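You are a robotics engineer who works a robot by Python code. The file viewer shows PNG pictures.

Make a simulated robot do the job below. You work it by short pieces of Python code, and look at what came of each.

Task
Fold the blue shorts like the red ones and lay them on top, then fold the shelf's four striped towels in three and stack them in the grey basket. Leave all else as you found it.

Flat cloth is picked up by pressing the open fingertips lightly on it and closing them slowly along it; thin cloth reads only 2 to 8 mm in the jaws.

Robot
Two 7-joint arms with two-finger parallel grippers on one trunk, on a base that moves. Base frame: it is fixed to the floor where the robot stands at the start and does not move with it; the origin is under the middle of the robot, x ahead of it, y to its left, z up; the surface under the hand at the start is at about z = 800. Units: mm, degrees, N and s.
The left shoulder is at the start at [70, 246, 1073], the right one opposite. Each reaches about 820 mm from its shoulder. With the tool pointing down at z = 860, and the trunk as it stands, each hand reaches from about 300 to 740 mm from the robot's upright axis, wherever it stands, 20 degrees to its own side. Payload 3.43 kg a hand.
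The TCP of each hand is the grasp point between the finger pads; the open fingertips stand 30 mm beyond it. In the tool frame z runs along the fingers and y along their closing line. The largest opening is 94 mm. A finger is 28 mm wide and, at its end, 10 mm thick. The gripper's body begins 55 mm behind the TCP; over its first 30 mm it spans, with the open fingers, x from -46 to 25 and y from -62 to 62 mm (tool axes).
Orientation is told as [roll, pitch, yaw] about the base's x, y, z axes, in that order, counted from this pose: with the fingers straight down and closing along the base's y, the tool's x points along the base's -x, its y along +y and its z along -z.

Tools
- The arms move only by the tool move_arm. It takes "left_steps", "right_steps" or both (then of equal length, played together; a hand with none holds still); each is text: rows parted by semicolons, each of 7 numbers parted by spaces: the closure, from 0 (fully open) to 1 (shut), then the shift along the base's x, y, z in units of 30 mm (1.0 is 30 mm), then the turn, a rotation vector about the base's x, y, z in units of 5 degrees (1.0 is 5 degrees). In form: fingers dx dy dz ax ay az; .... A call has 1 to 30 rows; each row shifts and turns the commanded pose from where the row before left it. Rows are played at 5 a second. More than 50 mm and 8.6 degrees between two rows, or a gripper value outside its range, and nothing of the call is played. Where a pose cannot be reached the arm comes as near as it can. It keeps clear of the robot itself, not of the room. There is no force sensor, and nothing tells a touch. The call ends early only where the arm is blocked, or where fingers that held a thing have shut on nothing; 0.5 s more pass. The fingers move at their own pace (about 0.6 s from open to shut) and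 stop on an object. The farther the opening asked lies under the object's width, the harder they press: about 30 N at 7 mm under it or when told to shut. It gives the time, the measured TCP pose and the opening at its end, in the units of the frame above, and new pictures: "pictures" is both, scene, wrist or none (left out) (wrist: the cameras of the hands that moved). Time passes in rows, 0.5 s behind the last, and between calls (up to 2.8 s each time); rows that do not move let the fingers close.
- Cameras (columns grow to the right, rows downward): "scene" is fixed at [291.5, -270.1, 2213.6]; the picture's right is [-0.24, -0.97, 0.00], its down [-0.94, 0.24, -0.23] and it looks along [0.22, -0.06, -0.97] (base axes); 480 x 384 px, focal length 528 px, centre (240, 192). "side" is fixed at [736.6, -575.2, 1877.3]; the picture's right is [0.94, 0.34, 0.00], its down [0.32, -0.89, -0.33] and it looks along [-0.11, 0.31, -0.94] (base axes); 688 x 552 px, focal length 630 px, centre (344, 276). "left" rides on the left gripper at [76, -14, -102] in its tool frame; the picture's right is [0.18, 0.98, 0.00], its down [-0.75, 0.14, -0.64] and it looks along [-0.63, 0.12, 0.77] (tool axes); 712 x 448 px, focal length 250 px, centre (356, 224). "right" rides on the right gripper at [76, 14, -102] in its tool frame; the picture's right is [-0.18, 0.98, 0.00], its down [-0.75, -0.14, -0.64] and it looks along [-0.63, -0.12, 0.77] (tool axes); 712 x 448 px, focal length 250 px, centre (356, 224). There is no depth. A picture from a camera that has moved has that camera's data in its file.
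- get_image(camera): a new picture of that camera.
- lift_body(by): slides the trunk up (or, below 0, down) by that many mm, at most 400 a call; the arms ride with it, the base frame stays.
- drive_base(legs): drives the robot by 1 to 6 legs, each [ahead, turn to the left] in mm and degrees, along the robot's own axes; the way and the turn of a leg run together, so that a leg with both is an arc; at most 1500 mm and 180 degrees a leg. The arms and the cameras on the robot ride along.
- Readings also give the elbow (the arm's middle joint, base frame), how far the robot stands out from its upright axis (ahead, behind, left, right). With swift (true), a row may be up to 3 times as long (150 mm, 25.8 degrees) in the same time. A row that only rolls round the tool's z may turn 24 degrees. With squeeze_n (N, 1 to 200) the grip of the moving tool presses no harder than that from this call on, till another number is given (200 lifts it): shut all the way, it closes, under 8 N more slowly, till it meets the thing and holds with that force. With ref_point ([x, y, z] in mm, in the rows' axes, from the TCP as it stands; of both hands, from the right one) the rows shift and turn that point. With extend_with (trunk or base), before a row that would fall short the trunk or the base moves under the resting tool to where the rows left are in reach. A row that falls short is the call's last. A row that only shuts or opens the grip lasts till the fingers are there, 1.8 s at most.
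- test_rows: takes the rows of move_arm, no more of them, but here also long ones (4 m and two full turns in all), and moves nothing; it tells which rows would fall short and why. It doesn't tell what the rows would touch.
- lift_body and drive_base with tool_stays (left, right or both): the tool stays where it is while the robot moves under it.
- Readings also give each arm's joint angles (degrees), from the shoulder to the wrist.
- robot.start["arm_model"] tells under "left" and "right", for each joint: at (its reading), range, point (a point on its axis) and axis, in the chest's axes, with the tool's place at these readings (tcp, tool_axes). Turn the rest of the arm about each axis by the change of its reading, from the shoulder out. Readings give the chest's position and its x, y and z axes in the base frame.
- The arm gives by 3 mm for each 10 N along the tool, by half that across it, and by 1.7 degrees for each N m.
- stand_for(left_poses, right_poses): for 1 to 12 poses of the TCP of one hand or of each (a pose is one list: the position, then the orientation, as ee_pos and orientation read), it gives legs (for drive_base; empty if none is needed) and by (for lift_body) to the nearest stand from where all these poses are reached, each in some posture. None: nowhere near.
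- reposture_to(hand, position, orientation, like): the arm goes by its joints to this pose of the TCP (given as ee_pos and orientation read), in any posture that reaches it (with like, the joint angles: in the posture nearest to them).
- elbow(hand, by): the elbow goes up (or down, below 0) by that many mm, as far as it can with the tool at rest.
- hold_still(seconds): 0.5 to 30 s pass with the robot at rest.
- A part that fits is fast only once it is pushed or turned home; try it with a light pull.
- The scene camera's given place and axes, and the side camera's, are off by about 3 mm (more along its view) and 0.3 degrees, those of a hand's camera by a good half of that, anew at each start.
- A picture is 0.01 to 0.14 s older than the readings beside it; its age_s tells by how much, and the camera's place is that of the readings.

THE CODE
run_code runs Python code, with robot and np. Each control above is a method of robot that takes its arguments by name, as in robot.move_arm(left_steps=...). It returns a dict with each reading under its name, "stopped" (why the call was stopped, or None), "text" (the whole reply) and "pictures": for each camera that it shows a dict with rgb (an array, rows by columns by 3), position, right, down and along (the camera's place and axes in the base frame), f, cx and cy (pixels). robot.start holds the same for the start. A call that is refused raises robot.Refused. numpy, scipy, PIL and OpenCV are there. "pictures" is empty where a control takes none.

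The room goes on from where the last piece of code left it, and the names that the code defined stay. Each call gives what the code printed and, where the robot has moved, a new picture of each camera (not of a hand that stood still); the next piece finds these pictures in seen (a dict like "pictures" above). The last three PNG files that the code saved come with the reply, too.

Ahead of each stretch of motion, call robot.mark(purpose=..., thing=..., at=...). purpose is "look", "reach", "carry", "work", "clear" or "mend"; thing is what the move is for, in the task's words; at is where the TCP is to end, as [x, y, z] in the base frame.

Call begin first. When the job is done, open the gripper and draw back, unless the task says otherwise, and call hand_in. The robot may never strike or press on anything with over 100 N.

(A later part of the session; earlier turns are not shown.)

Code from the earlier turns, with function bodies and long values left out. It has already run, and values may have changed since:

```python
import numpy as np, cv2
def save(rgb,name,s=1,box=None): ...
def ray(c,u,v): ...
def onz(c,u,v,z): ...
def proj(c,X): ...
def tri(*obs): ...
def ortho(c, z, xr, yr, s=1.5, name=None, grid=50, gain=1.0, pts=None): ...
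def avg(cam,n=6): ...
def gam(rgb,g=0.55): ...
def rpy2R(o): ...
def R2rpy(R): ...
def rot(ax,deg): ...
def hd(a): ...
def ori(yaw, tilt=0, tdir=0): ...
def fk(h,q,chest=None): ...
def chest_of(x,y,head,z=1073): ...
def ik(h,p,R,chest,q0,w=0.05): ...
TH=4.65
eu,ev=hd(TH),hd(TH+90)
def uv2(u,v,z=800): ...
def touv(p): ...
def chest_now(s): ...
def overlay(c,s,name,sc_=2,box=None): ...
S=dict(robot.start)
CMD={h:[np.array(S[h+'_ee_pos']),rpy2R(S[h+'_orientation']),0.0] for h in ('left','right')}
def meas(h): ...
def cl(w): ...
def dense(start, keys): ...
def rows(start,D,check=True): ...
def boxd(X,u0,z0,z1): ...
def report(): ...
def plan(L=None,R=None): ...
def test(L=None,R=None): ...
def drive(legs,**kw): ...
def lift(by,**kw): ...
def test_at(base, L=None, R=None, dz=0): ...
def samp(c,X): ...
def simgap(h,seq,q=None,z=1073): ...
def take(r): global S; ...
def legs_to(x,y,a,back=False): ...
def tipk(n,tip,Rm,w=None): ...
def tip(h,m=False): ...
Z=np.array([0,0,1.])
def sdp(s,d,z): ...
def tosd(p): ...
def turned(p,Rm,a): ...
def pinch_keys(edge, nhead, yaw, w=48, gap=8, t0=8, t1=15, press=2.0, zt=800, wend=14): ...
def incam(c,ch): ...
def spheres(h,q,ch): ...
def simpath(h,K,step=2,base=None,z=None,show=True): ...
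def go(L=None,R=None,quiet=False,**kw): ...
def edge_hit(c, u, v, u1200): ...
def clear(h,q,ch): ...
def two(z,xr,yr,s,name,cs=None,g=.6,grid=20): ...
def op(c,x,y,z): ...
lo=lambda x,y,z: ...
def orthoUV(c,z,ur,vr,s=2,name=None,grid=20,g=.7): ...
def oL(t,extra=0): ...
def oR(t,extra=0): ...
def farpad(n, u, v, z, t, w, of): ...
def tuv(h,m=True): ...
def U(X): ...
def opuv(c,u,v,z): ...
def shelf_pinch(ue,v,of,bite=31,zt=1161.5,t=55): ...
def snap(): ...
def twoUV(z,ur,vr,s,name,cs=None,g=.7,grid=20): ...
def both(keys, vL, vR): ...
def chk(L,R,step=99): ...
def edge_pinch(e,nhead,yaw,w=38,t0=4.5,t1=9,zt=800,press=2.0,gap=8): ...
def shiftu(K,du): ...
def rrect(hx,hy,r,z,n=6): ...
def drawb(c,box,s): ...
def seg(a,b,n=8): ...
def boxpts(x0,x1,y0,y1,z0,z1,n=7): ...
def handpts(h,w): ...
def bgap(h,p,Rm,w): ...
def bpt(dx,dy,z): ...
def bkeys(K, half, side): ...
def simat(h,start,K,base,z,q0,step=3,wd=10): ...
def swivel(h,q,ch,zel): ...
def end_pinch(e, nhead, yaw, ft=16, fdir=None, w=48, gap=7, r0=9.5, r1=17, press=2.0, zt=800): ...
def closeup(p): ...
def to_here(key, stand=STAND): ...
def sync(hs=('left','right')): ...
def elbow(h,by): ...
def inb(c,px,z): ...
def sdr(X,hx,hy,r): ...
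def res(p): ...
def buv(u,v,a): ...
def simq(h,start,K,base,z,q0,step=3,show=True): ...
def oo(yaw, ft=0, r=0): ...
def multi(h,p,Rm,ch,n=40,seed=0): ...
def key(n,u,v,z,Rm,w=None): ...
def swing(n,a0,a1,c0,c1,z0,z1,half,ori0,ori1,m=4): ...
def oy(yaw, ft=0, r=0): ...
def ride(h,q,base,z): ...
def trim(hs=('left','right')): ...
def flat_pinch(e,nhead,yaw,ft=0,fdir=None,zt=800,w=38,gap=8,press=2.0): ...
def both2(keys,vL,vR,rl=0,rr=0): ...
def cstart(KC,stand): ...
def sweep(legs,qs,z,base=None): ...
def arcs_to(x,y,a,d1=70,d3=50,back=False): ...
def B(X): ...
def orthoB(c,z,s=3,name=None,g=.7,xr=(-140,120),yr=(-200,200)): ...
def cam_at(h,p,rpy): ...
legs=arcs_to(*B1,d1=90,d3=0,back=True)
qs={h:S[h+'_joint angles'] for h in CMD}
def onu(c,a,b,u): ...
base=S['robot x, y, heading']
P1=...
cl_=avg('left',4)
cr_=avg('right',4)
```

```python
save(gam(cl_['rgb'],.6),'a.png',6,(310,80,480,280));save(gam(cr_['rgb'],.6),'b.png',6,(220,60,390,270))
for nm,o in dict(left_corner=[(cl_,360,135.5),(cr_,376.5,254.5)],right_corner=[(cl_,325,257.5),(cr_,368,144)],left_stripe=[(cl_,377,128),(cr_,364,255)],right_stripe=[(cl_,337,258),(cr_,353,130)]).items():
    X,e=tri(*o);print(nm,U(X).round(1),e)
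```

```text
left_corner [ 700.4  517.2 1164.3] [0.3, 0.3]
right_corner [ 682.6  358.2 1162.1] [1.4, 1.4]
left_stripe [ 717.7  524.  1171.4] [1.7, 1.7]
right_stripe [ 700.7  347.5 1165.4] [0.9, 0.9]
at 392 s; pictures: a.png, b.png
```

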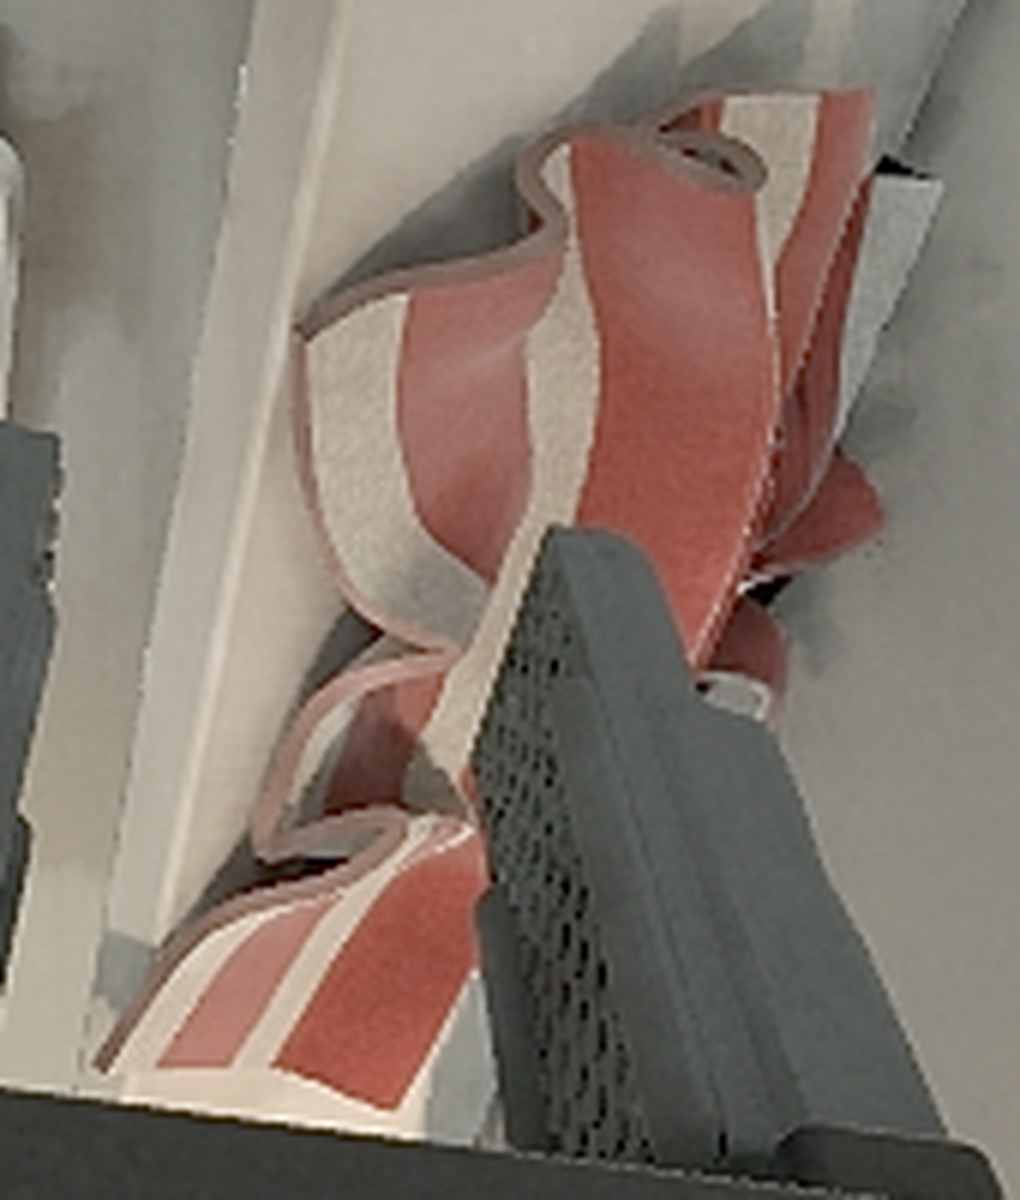

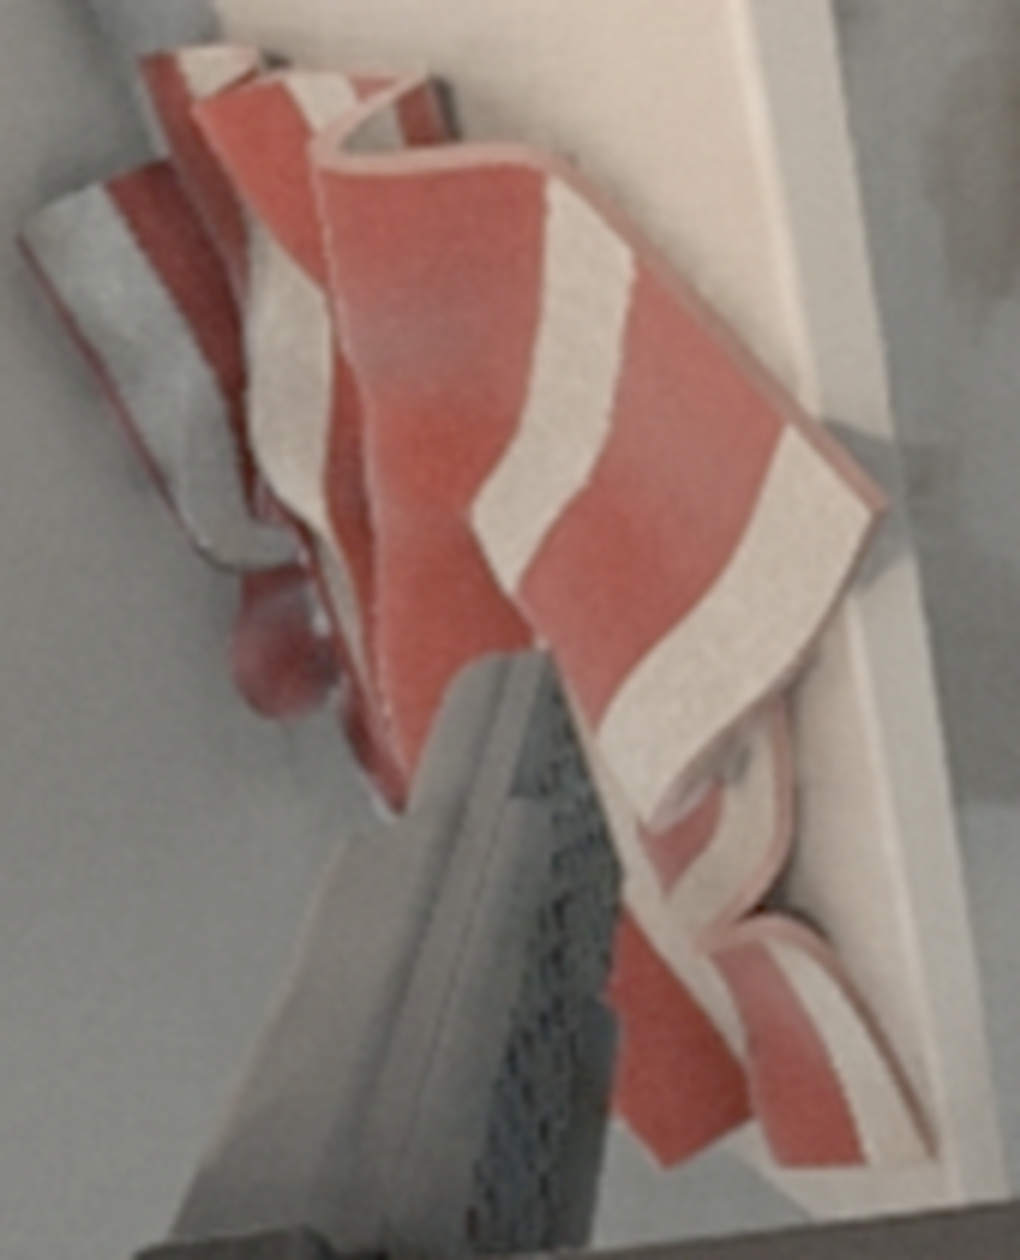

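```python
trim()
def lip_pinch(e,a,of,bite=31,zt=1161.5,t=55):
    d=np.array([np.cos(np.radians(a)),np.sin(np.radians(a))]);e=np.array(e,float);Rm=rot(Z,a)@of(t);x=14*abs(d[1])
    at=lambda u:e+d*(u-e[0])/d[0]
    def k_(n,p,z,w):
        c=uv2(*p,z)-(w/2)*(np.cos(np.radians(t))*hd(TH+a)+np.sin(np.radians(t))*Z);return tipk(n,c,Rm,w)
    up=e+bite*d
    return [k_(5,up-35*d,1200,50),k_(2,up-12*d,1181,50),k_(2,up,1168,50),k_(2,up,zt,50),k_(4,at(701),zt,36),k_(3,at(696-x),1167,14),k_(1,at(690-x),1164,0),k_(2,at(690-x),1164,0)]
R=lip_pinch((694,377),-20,oR,bite=30)
L=[key(7,622,560,1222,rot(Z,4)@oL(52))]
print([U(k_[1]+30*k_[2][:,2]).round() for k_ in R])
assert chk(L,R,4)
robot.mark(purpose='reach',thing='red striped towel',at=list(R[-1][1]))
go(L,R[:4]);print(tuv('right'))
cr_=avg('right',2);save(gam(cr_['rgb'],.6),'a.png',4,(200,40,480,270))
```

```text
[array([ 676.,  384., 1180.]), array([ 697.,  376., 1160.]), array([ 709.,  372., 1148.]), array([ 709.,  372., 1141.]), array([ 691.,  378., 1147.]), array([ 687.,  379., 1161.]), array([ 685.,  380., 1164.]), array([ 685.,  380., 1164.])]
test 21 rows: every row is in reach
4 [ 552.  592. 1242.] err 0 0 reach 449 elbow [ 276.  822. 1177.] gap [180, 169] [93, 26, 123, 100, -87, -125, 9]
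7 [ 551.  605. 1240.] err 0 0 reach 444 elbow [ 271.  831. 1174.] gap [178, 171] [92, 28, 123, 101, -88, -125, 10]
left least gap [178 167]
4 [ 607.  437. 1207.] err 0 0 reach 488 elbow [ 350.  154. 1282.] gap [119, 176] [119, 21, 83, 89, -81, -111, 32]
8 [ 648.  436. 1171.] err 0 0 reach 511 elbow [ 362.  170. 1260.] gap [65, 196] [114, 18, 80, 82, -88, -106, 30]
12 [ 650.  435. 1159.] err 0 0 reach 509 elbow [ 364.  169. 1256.] gap [58, 206] [113, 18, 80, 83, -89, -105, 31]
16 [ 633.  440. 1168.] err 0 0 reach 501 elbow [ 361.  168. 1264.] gap [75, 203] [115, 18, 80, 85, -87, -108, 34]
20 [ 628.  441. 1181.] err 0 0 reach 502 elbow [ 358.  169. 1269.] gap [86, 192] [116, 18, 81, 85, -85, -109, 33]
21 [ 628.  441. 1181.] err 0 0 reach 502 elbow [ 358.  169. 1269.] gap [86, 192] [116, 18, 81, 85, -85, -109, 33]
right least gap [ 55 167]
t 394.2 base [-9.4, 426.6, 8.1] chest z 1150.8 stopped None
  left [550.4, 605.9, 1240.6] [52.0, -0.3, -81.4] open 43.9 err [-0.8  0.9  0.1] 0.3 elbow [270.0, 833.0, 1175.0] q [92, 28, 123, 102, -88, -124, 10] shelf gap [179, 171]
  right [652.2, 434.8, 1160.3] [-55.5, 0.1, 74.5] open 50.4 err [-0.4  0.4  2.1] 0.5 elbow [363.0, 171.0, 1260.0] q [114, 18, 78, 82, -90, -104, 31] shelf gap [58, 204]
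  wall 2
[ 708.5  372.  1143.3]
at 394 s; pictures: scene, right, left, side, a.png
```

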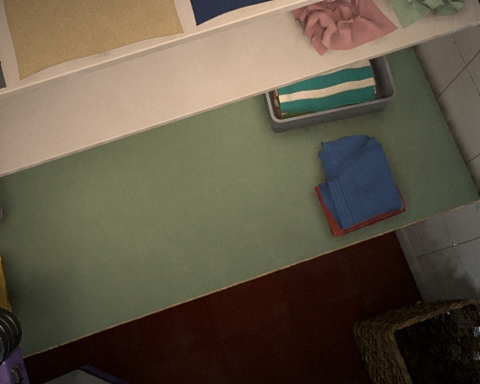

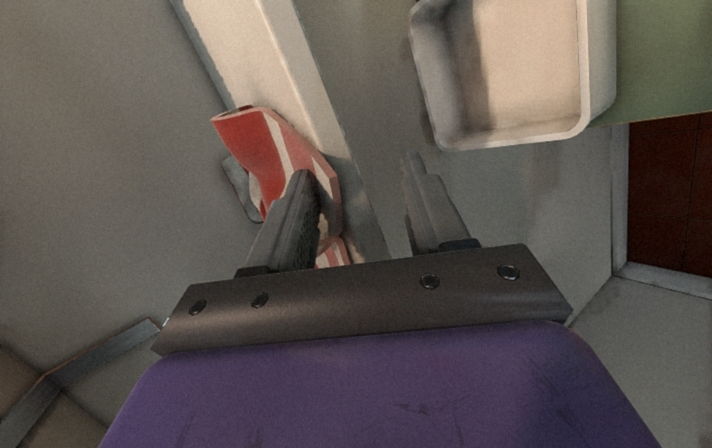

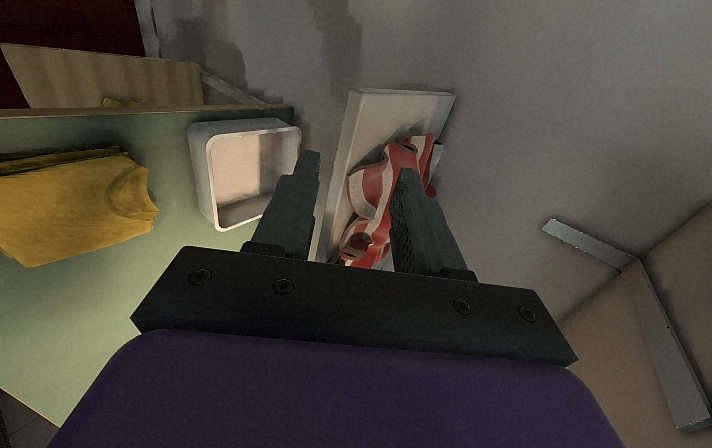

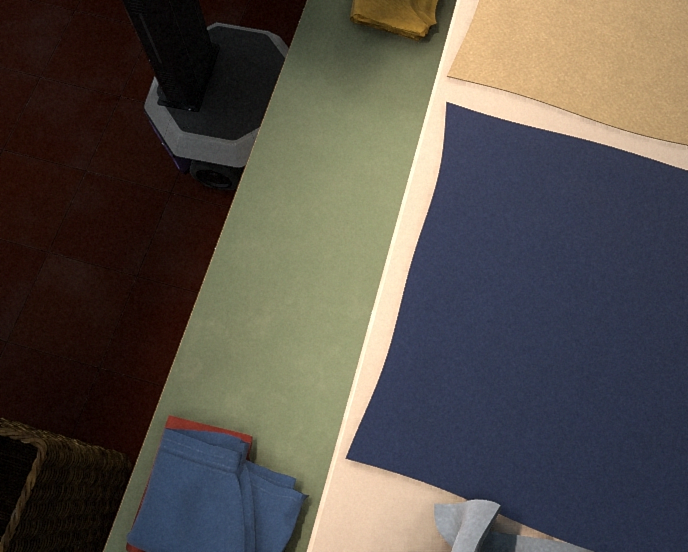

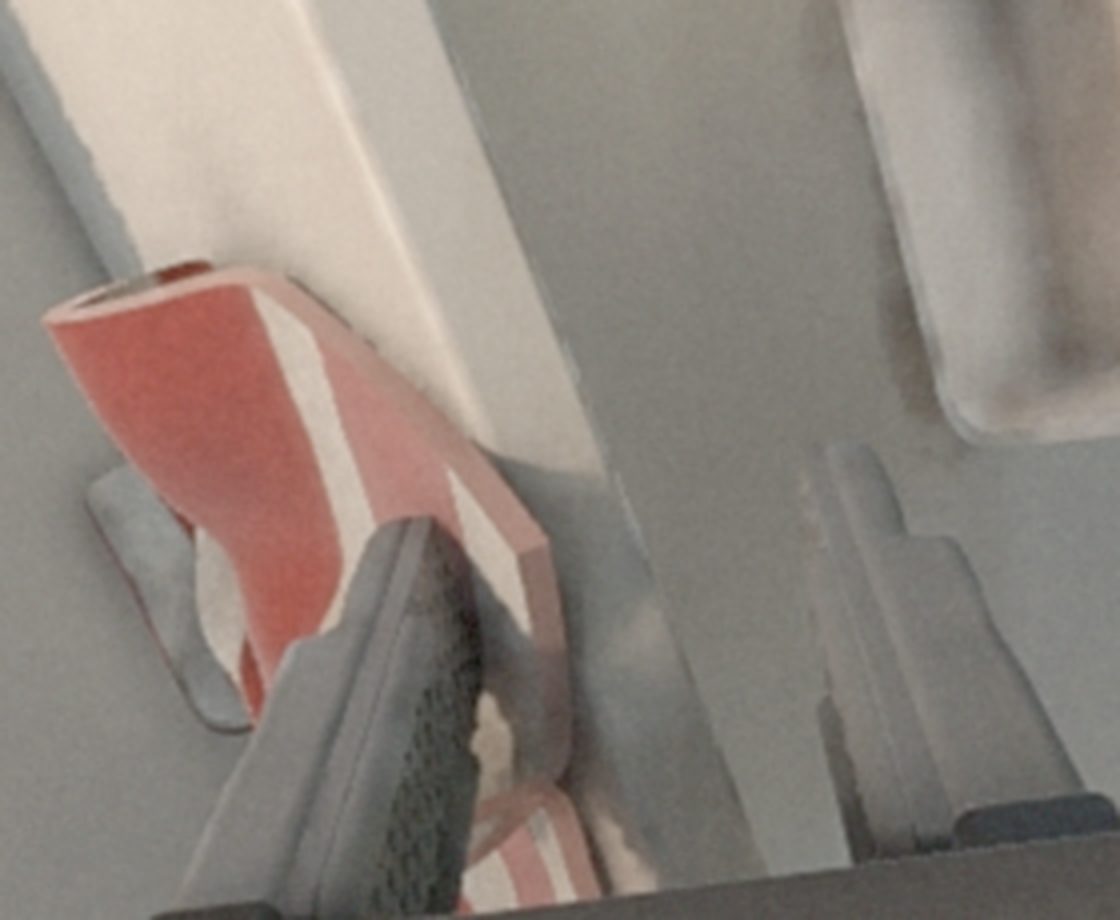

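```python
go(None,R[4:]);assert 2<S['right_opening']<9
R2=[key(3,672,366,1178,rot(Z,-17)@oR(53)),key(6,660,295,1184,rot(Z,-3)@oR(52))]
L2=[key(9,655,515,1200,rot(Z,6)@oL(55),50)]
assert chk(L2,R2)
robot.mark(purpose='carry',thing='red striped towel',at=list(R2[-1][1]))
go(L2,R2)
cl_=avg('left',4);cr_=avg('right',4)
save(gam(cl_['rgb'],.6),'a.png',5,(250,50,480,280));save(gam(cr_['rgb'],.6),'b.png',5,(200,60,430,280))
```

```text
t 396.3 base [-9.4, 426.6, 8.1] chest z 1151.4 stopped None
  left [551.2, 605.8, 1240.3] [52.0, -0.3, -81.4] open 43.9 err [ 0.   0.8 -0.2] 0.3 elbow [270.0, 833.0, 1175.0] q [92, 28, 123, 102, -88, -124, 10] shelf gap [178, 171]
  right [628.9, 441.2, 1180.9] [-54.9, 0.0, 74.7] open 3.6 err [ 0.5  0.2 -0.3] 0.1 elbow [358.0, 169.0, 1273.0] q [116, 18, 80, 85, -85, -109, 34] shelf gap [86, 192]
  wall 4
test 9 rows: every row is in reach
9 [ 587.  562. 1217.] err 0 0 reach 469 elbow [ 291.  793. 1169.] gap [137, 176] [91, 20, 118, 94, -100, -119, 11]
left least gap [137 172]
9 [ 610.  347. 1202.] err 0 0 reach 430 elbow [ 325.   44. 1249.] gap [125, 181] [116, 44, 88, 105, -87, -96, 8]
right least gap [ 91 180]
t 398.7 base [-9.4, 426.6, 8.1] chest z 1150.1 stopped None
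  left [586.6, 562.7, 1217.2] [54.6, -0.1, -79.6] open 49.9 err [-0.3  0.8 -0. ] 0.5 elbow [291.0, 793.0, 1167.0] q [91, 20, 118, 94, -100, -119, 10] shelf gap [137, 175]
  right [610.5, 347.6, 1202.3] [-52.1, 0.0, 91.5] open 3.6 err [ 0.2  0.7 -0.2] 0.2 elbow [325.0, 44.0, 1249.0] q [116, 44, 88, 104, -87, -96, 8] shelf gap [125, 181]
  wall 5
at 399 s; pictures: scene, right, left, side, a.png, b.png
```

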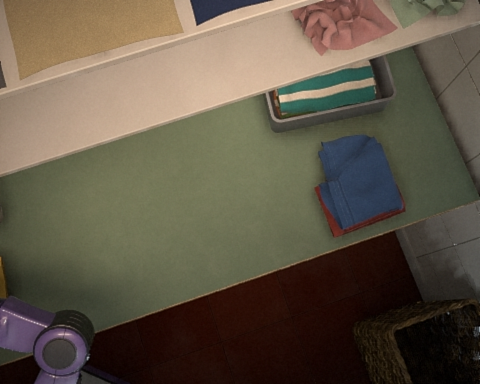

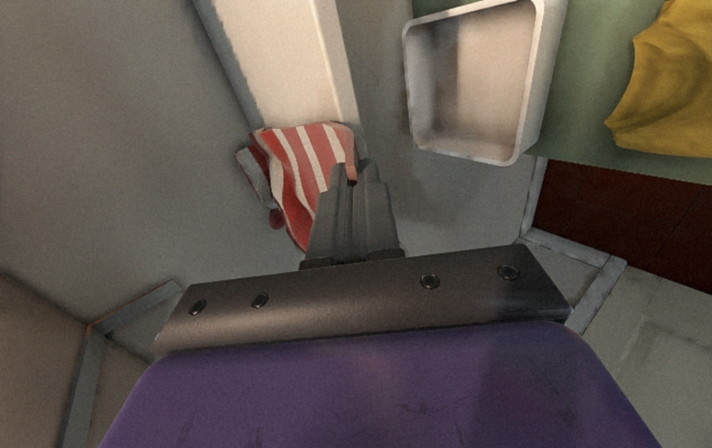

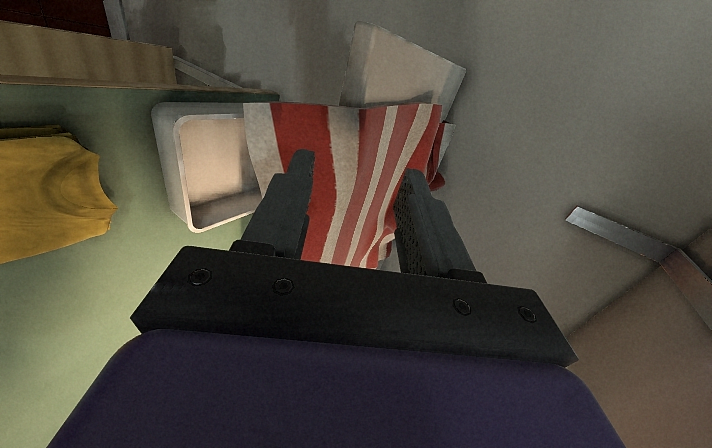

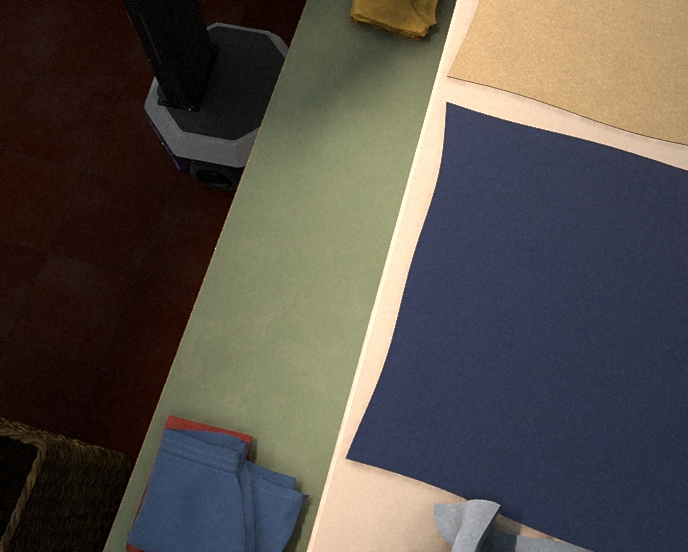

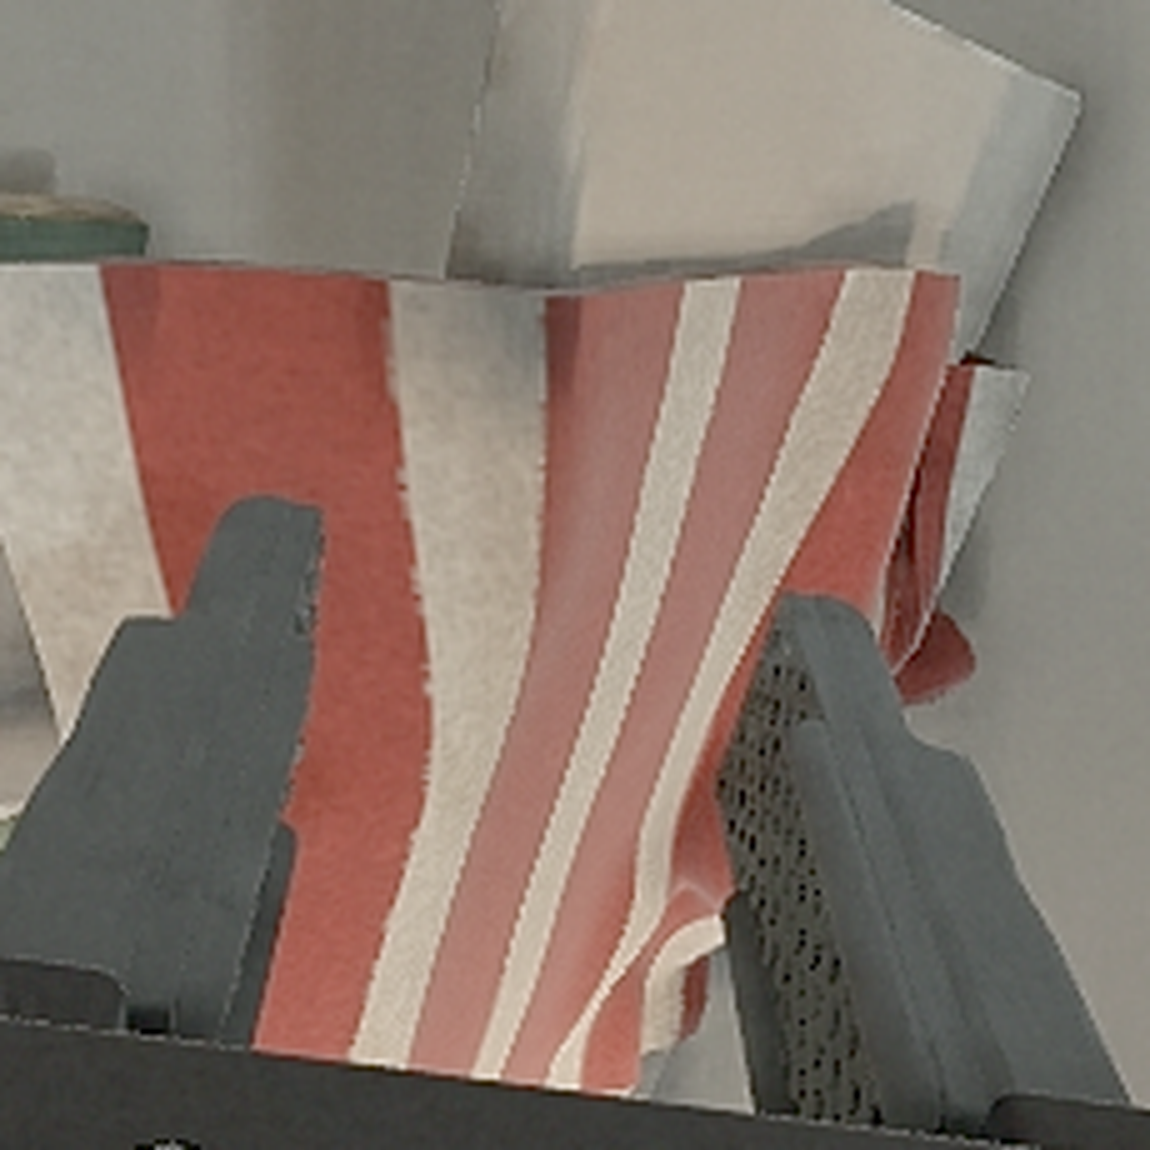

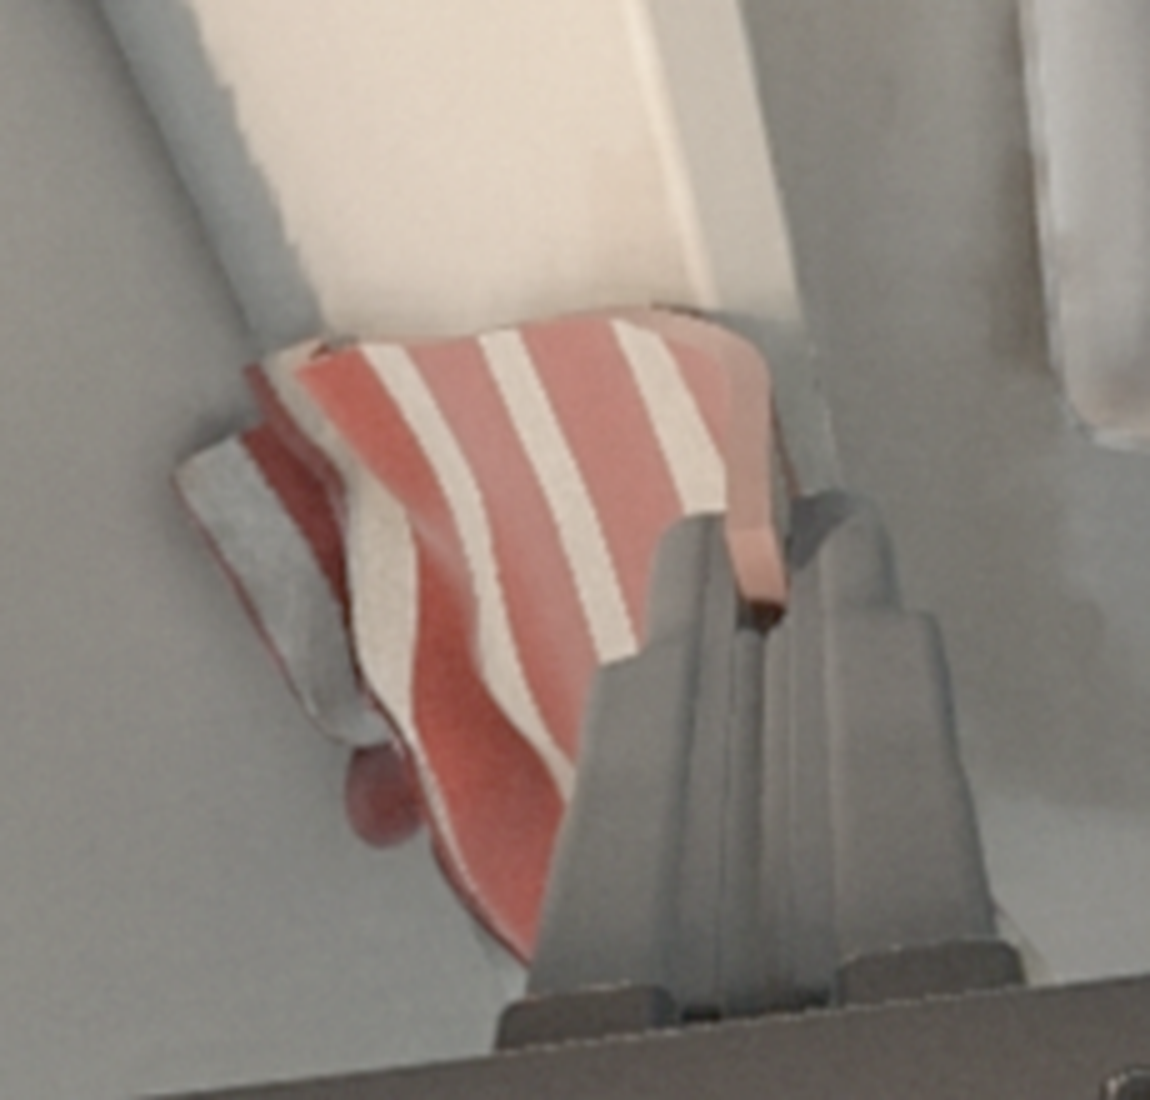

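```python
save(gam(cl_['rgb'],.6),'a.png',6,(220,80,400,270))
cL1=cl_;print(U(np.array(cl_['position'])))
px=[(418.5,104),(397.5,105.7),(386.8,106.3),(359,109.4),(328,106.2),(270.4,103),(244.3,103)]
for p in px[:4]: print(p,U(onz(cl_,*p,1164)).round(1))
def chain(c,P0,pts,lens):
    out=[[P0]]
    for (a,b),l in zip(pts,lens):
        p,d=ray(c,a,b);d=d/np.linalg.norm(d);new=[]
        for ch_ in out:
            w=p-ch_[-1];bq=w@d;disc=bq*bq-(w@w-l*l)
            for s in ([-bq] if disc<0 else [-bq-np.sqrt(disc),-bq+np.sqrt(disc)]): new.append(ch_+[p+s*d])
        out=new
    return out
for ch_ in chain(cl_,onz(cl_,359,109.4,1164),px[4:],[21.8,37.7,22]): print([U(X).round().tolist() for X in ch_])
```

```text
[ 531.8  579.7 1264. ]
(418.5, 104) [ 810.9  548.2 1164. ]
(397.5, 105.7) [ 760.  547. 1164.]
(386.8, 106.3) [ 739.1  546.7 1164. ]
(359, 109.4) [ 696.9  545.  1164. ]
[[697.0, 545.0, 1164.0], [683.0, 542.0, 1147.0], [654.0, 537.0, 1123.0], [632.0, 538.0, 1126.0]]
[[697.0, 545.0, 1164.0], [683.0, 542.0, 1147.0], [654.0, 537.0, 1123.0], [649.0, 531.0, 1102.0]]
at 399 s; pictures: a.png
```

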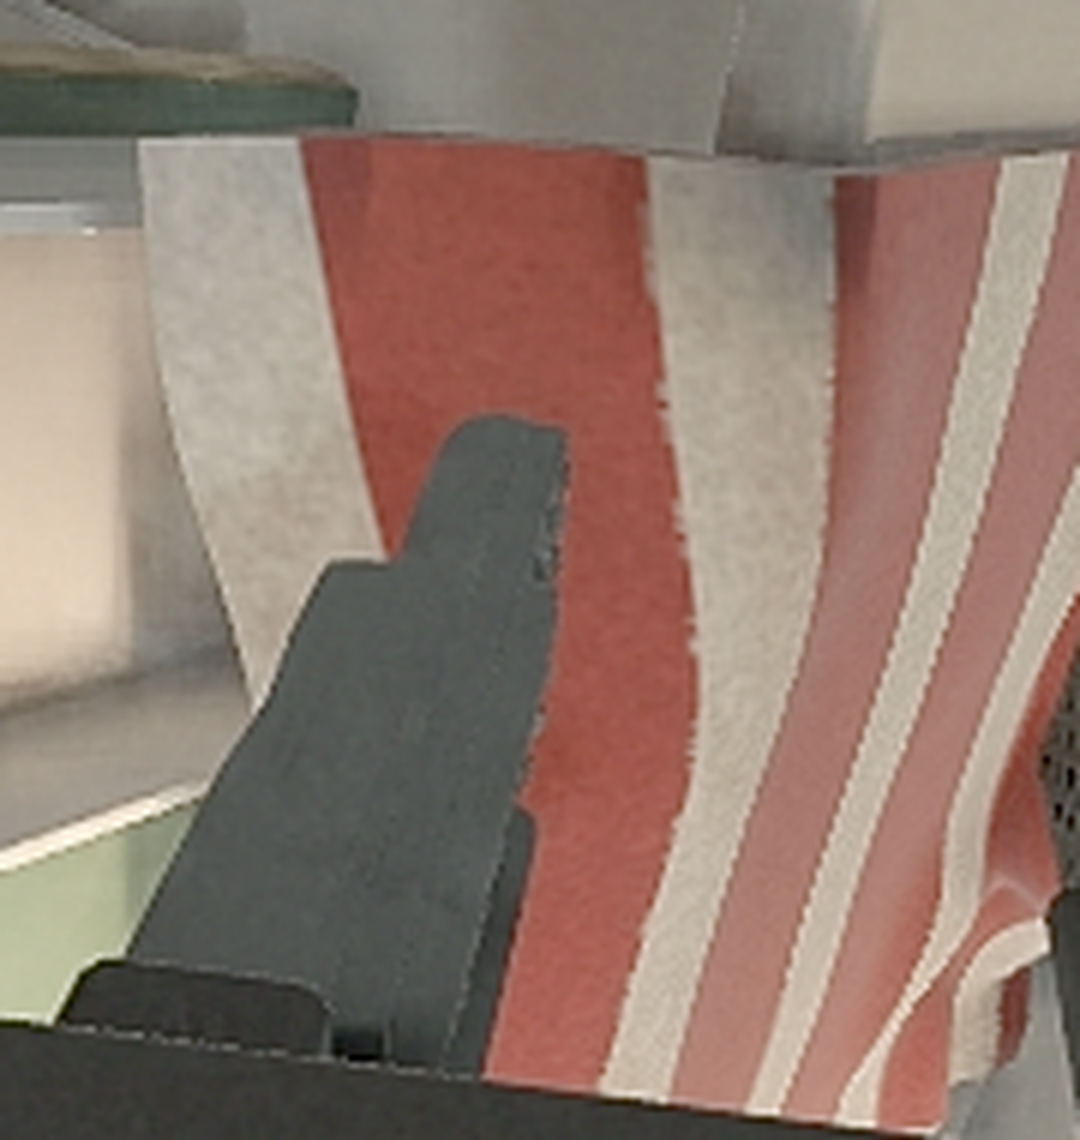

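```python
L=[key(4,610,514,1180,rot(Z,3)@oL(70),60),key(4,595,512,1122,oL(88),70)]
assert chk(L,None,2)
robot.mark(purpose='reach',thing='red striped towel',at=list(uv2(637,512,1118)))
go(L,None)
cl_=avg('left',4);save(gam(cl_['rgb'],.6),'a.png',4,(200,20,520,290))
```

```text
test 8 rows: every row is in reach
2 [ 565.  560. 1207.] err 0 0 reach 431 elbow [ 283.  812. 1153.] gap [151, 207] [88, 24, 117, 104, -106, -118, 14]
4 [ 538.  558. 1190.] err 0 0 reach 382 elbow [ 270.  834. 1135.] gap [169, 251] [84, 29, 113, 116, -117, -115, 17]
6 [ 528.  557. 1153.] err 0 0 reach 350 elbow [ 254.  854. 1113.] gap [173, 305] [80, 34, 105, 124, -138, -107, 21]
8 [ 522.  556. 1123.] err 0 0 reach 339 elbow [ 244.  863. 1098.] gap [182, 346] [77, 37, 98, 126, -154, -102, 25]
left least gap [142 188]
t 401.2 base [-9.4, 426.6, 8.1] chest z 1150.8 stopped None
  left [521.4, 556.2, 1122.9] [88.0, 0.2, -85.6] open 71.0 err [-0.3  0.1 -0.1] 0.3 elbow [243.0, 864.0, 1095.0] q [76, 37, 99, 126, -155, -101, 24] shelf gap [183, 347]
  right [610.5, 347.5, 1202.2] [-52.1, 0.0, 91.4] open 3.6 err [ 0.2  0.6 -0.3] 0.3 elbow [325.0, 44.0, 1249.0] q [116, 44, 88, 104, -87, -96, 8] shelf gap [124, 181]
  wall 5
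at 401 s; pictures: scene, left, side, a.png
```

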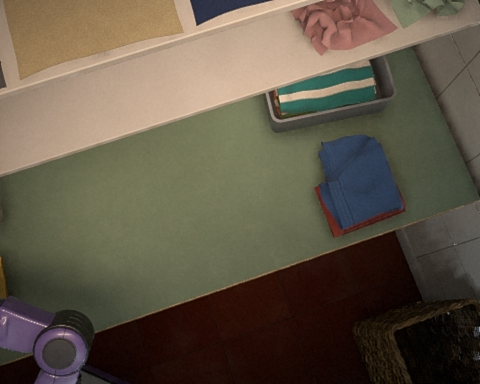

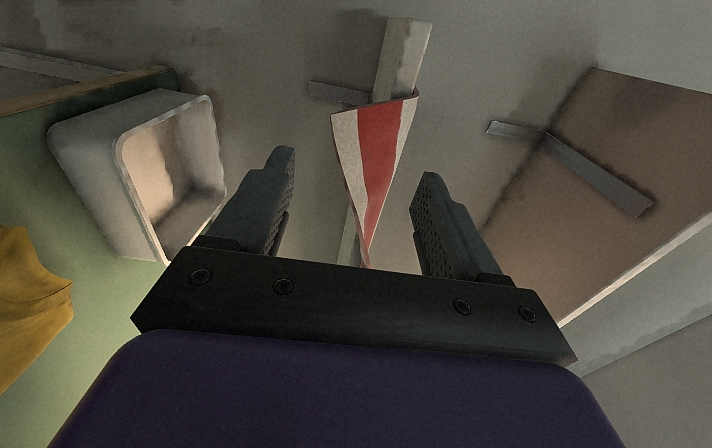

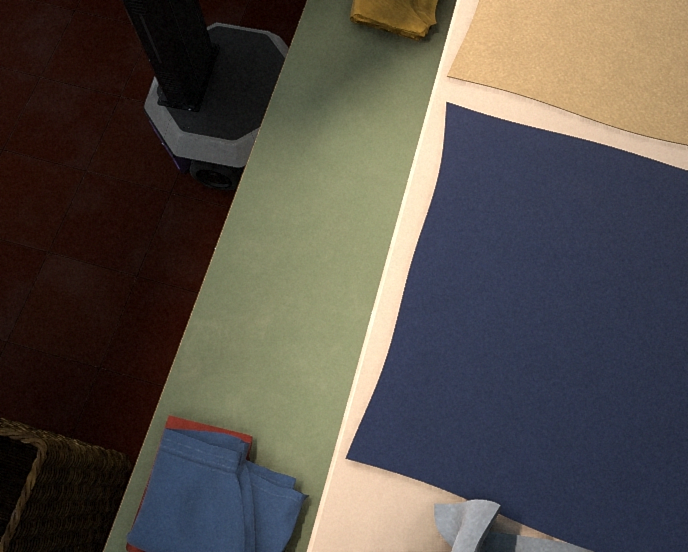

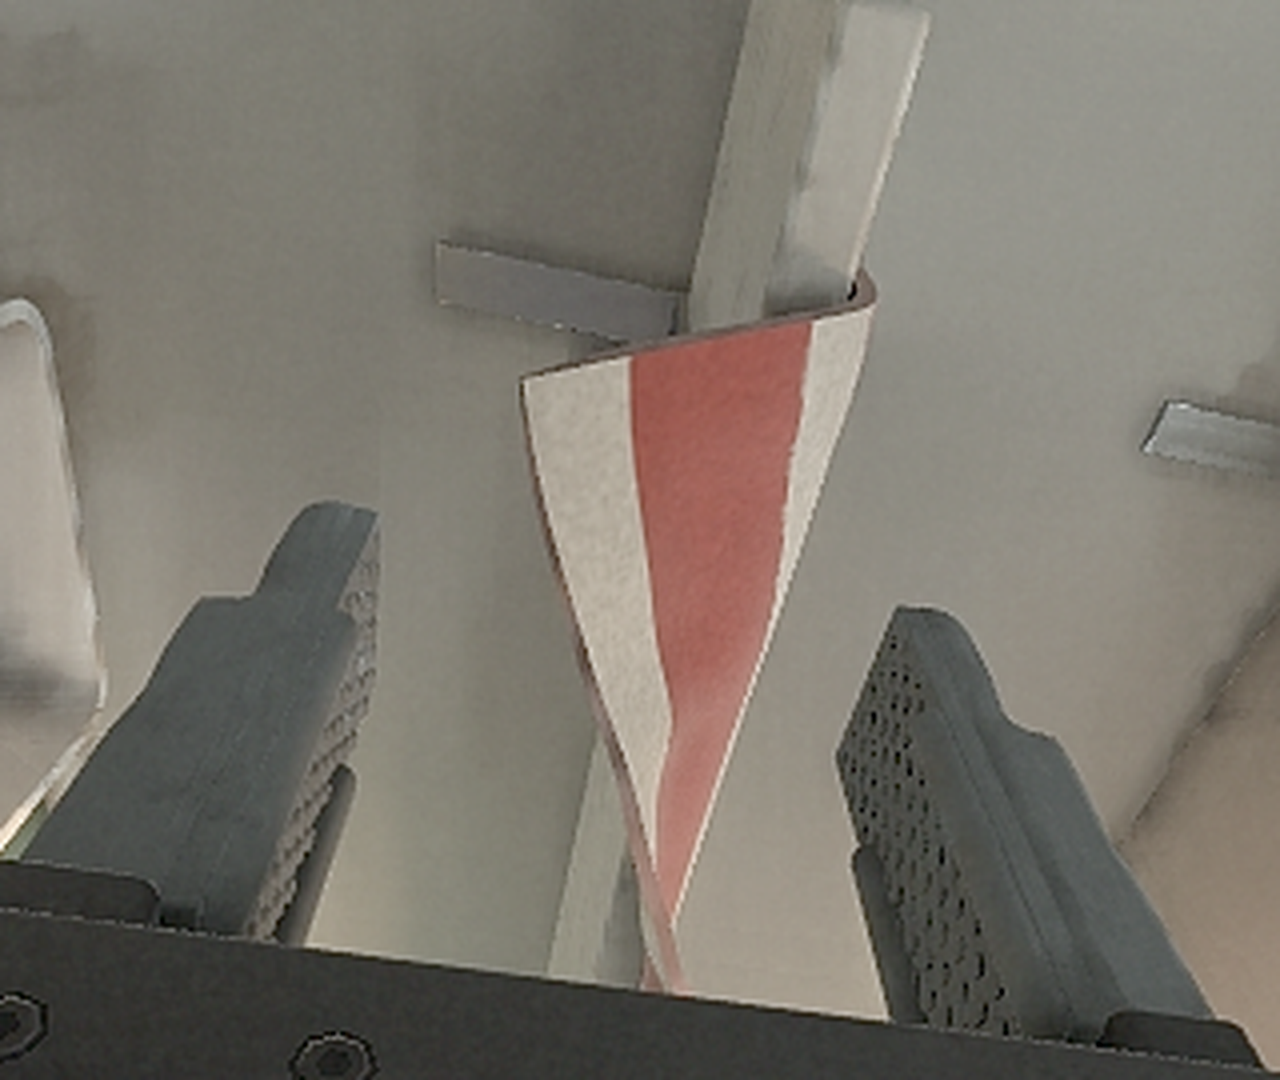

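```python
for a,b in [((244.3,103),(331,114.8)),((270.4,103),(357.7,109.3)),((328,106.2),(403,101))]:
    X,e=tri((cL1,*a),(cl_,*b));print(U(X).round(1),e)
# the hem, by crossing rays along it
e1=[(244.3,103),(246,130),(250,157),(256,178),(262,198)];e2=[(331,115),(333,135),(337,152),(342,170),(347,187),(352,203),(357,220),(362,237),(367,253)]
f2=np.array([np.interp(np.linspace(0,8,200),np.arange(9),np.array(e2)[:,i]) for i in (0,1)]).T
for a in e1:
    r_=[tri((cL1,*a),(cl_,*b)) for b in f2];X,e=min(r_,key=lambda t_:t_[1][0]);print(a,U(X).round(),e)
```

```text
[ 653.2  529.3 1097.2] [0.2, 0.2]
[ 660.   535.  1115.8] [0.1, 0.1]
[ 679.   543.  1150.3] [0.1, 0.1]
(244.3, 103) [ 653.  529. 1097.] [0.1, 0.1]
(246, 130) [ 651.  512. 1102.] [0.1, 0.1]
(250, 157) [ 649.  494. 1109.] [0.1, 0.1]
(256, 178) [ 650.  480. 1116.] [0.1, 0.1]
(262, 198) [ 650.  464. 1122.] [0.1, 0.1]
at 401 s; pictures: none, as the robot has not moved
```

```python
def lowpad(n,u,v,z,t,w,of=oL):
    c=uv2(u,v,z)+(w/2)*(np.cos(np.radians(t))*eu+np.sin(np.radians(t))*Z);return tipk(n,c,of(t),w)
L1=[lowpad(3,640,510,1090,88,88),lowpad(3,675,510,1092,88,88)]
L2=[lowpad(3,663,510,1120,88,72),lowpad(3,650,510,1146,86,44)]
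L3=[lowpad(3,648,510,1152,85,14),lowpad(1,648,510,1155,85,0),lowpad(2,648,510,1155,85,0)]
assert chk(L1+L2+L3,None,3)
go(L1+L2,None)
cl_=avg('left',2);save(gam(cl_['rgb'],.6),'a.png',4,(200,20,520,290))
```

```text
test 18 rows: every row is in reach
3 [ 568.  558. 1135.] err 0 0 reach 381 elbow [ 254.  852. 1109.] gap [135, 314] [80, 34, 99, 116, -155, -93, 21]
6 [ 603.  561. 1137.] err 0 0 reach 413 elbow [ 262.  843. 1116.] gap [101, 298] [82, 32, 98, 109, -157, -87, 19]
9 [ 591.  560. 1157.] err 0 0 reach 401 elbow [ 261.  846. 1122.] gap [115, 284] [83, 33, 99, 112, -153, -89, 18]
12 [ 578.  559. 1170.] err 0 0 reach 391 elbow [ 260.  848. 1128.] gap [128, 274] [84, 33, 102, 114, -148, -93, 17]
15 [ 575.  558. 1162.] err 0 0 reach 389 elbow [ 259.  849. 1125.] gap [130, 282] [83, 33, 101, 115, -147, -93, 17]
18 [ 575.  558. 1158.] err 0 0 reach 388 elbow [ 259.  849. 1123.] gap [130, 285] [83, 33, 101, 115, -148, -93, 18]
left least gap [101 274]
t 404.2 base [-9.4, 426.6, 8.1] chest z 1150.9 stopped None
  left [578.4, 559.1, 1170.7] [85.9, -0.1, -85.5] open 43.7 err [0.2 0.4 0.7] 0.2 elbow [259.0, 849.0, 1128.0] q [83, 33, 102, 114, -148, -92, 16] shelf gap [128, 274]
  right [610.5, 347.5, 1202.3] [-52.1, 0.0, 91.4] open 3.6 err [ 0.2  0.6 -0.2] 0.3 elbow [325.0, 44.0, 1249.0] q [116, 44, 88, 104, -87, -96, 8] shelf gap [124, 181]
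  wall 6
at 404 s; pictures: scene, left, side, a.png
```

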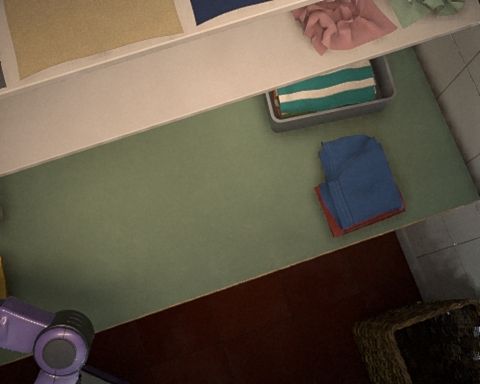

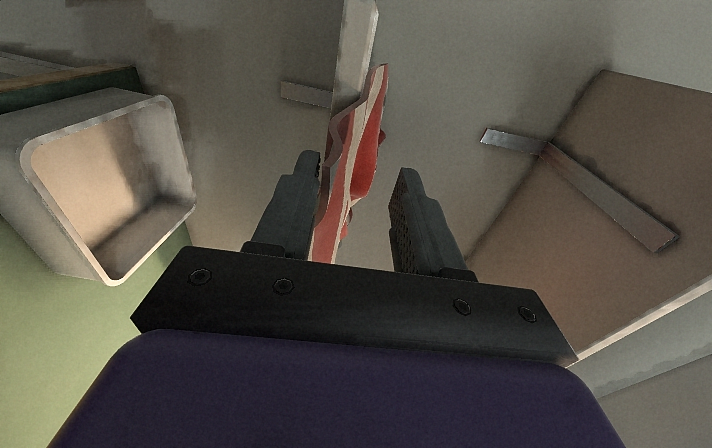

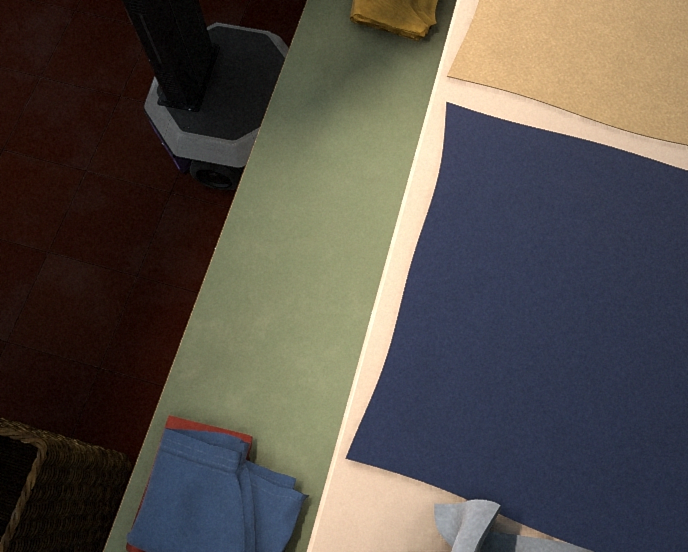

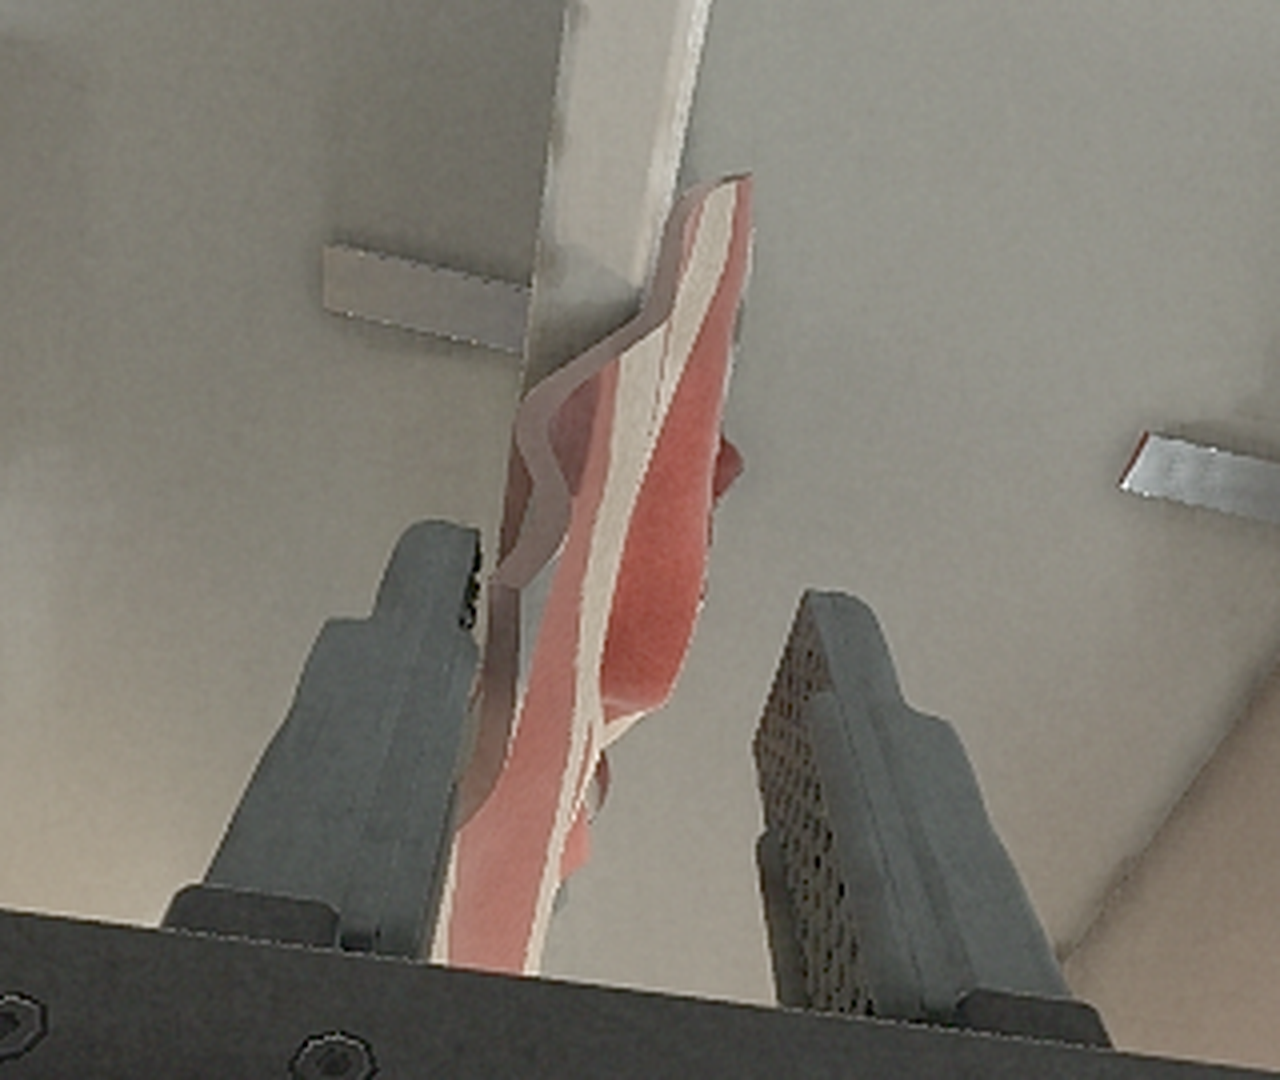

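```python
go(L3,None);assert 2<S['left_opening']<9
cl_=avg('left',2);save(gam(cl_['rgb'],.6),'a.png',6,(270,70,450,230))
L=[key(6,625,515,1195,oL(58)),key(6,550,520,1270,oL(46)),key(7,480,520,1370,oL(38))]
R=[key(6,630,295,1198,oR(50)),key(6,550,295,1270,oR(44)),key(7,480,295,1370,oR(38))]
print(chk(L,R,4))
```

```text
t 405.5 base [-9.4, 426.6, 8.1] chest z 1150.9 stopped None
  left [574.8, 558.2, 1157.4] [84.8, -0.2, -85.5] open 5.5 err [ 0.1 -0.2 -0.2] 0.3 elbow [258.0, 850.0, 1123.0] q [83, 33, 101, 115, -147, -93, 18] shelf gap [130, 285]
  right [610.7, 347.4, 1202.1] [-52.1, 0.0, 91.4] open 3.6 err [ 0.4  0.5 -0.4] 0.3 elbow [325.0, 44.0, 1249.0] q [116, 44, 88, 104, -87, -96, 8] shelf gap [124, 181]
  wall 4
test 19 rows: every row is in reach
4 [ 564.  561. 1189.] err 0 0 reach 405 elbow [ 267.  840. 1155.] gap [145, 233] [89, 31, 110, 111, -116, -104, 11]
8 [ 536.  562. 1236.] err 0 0 reach 431 elbow [ 269.  828. 1200.] gap [189, 190] [98, 28, 114, 104, -87, -118, 12]
12 [ 485.  561. 1291.] err 0 0 reach 443 elbow [ 253.  826. 1256.] gap [261, 182] [111, 28, 114, 101, -63, -128, 20]
16 [ 439.  558. 1359.] err 0 0 reach 477 elbow [ 224.  811. 1317.] gap [340, 193] [125, 26, 111, 92, -42, -136, 24]
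19 [ 418.  556. 1394.] err 0 0 reach 499 elbow [ 206.  799. 1344.] gap [378, 207] [132, 24, 109, 86, -32, -140, 25]
left least gap [132 182]
4 [ 594.  345. 1211.] err 0 0 reach 421 elbow [ 318.   36. 1252.] gap [142, 181] [117, 46, 89, 107, -84, -97, 7]
8 [ 558.  341. 1237.] err 0 0 reach 410 elbow [ 306.   28. 1266.] gap [185, 178] [122, 47, 90, 109, -74, -103, 8]
12 [ 504.  337. 1292.] err 0 0 reach 415 elbow [ 284.   29. 1300.] gap [260, 178] [132, 46, 92, 108, -55, -113, 12]
16 [ 458.  333. 1359.] err 0 0 reach 448 elbow [ 258.   42. 1339.] gap [339, 192] [143, 42, 91, 100, -36, -124, 15]
19 [ 436.  331. 1394.] err 0 0 reach 471 elbow [ 243.   52. 1359.] gap [378, 207] [149, 39, 90, 94, -27, -130, 16]
right least gap [127 175]
True
at 406 s; pictures: scene, left, side, a.png
```

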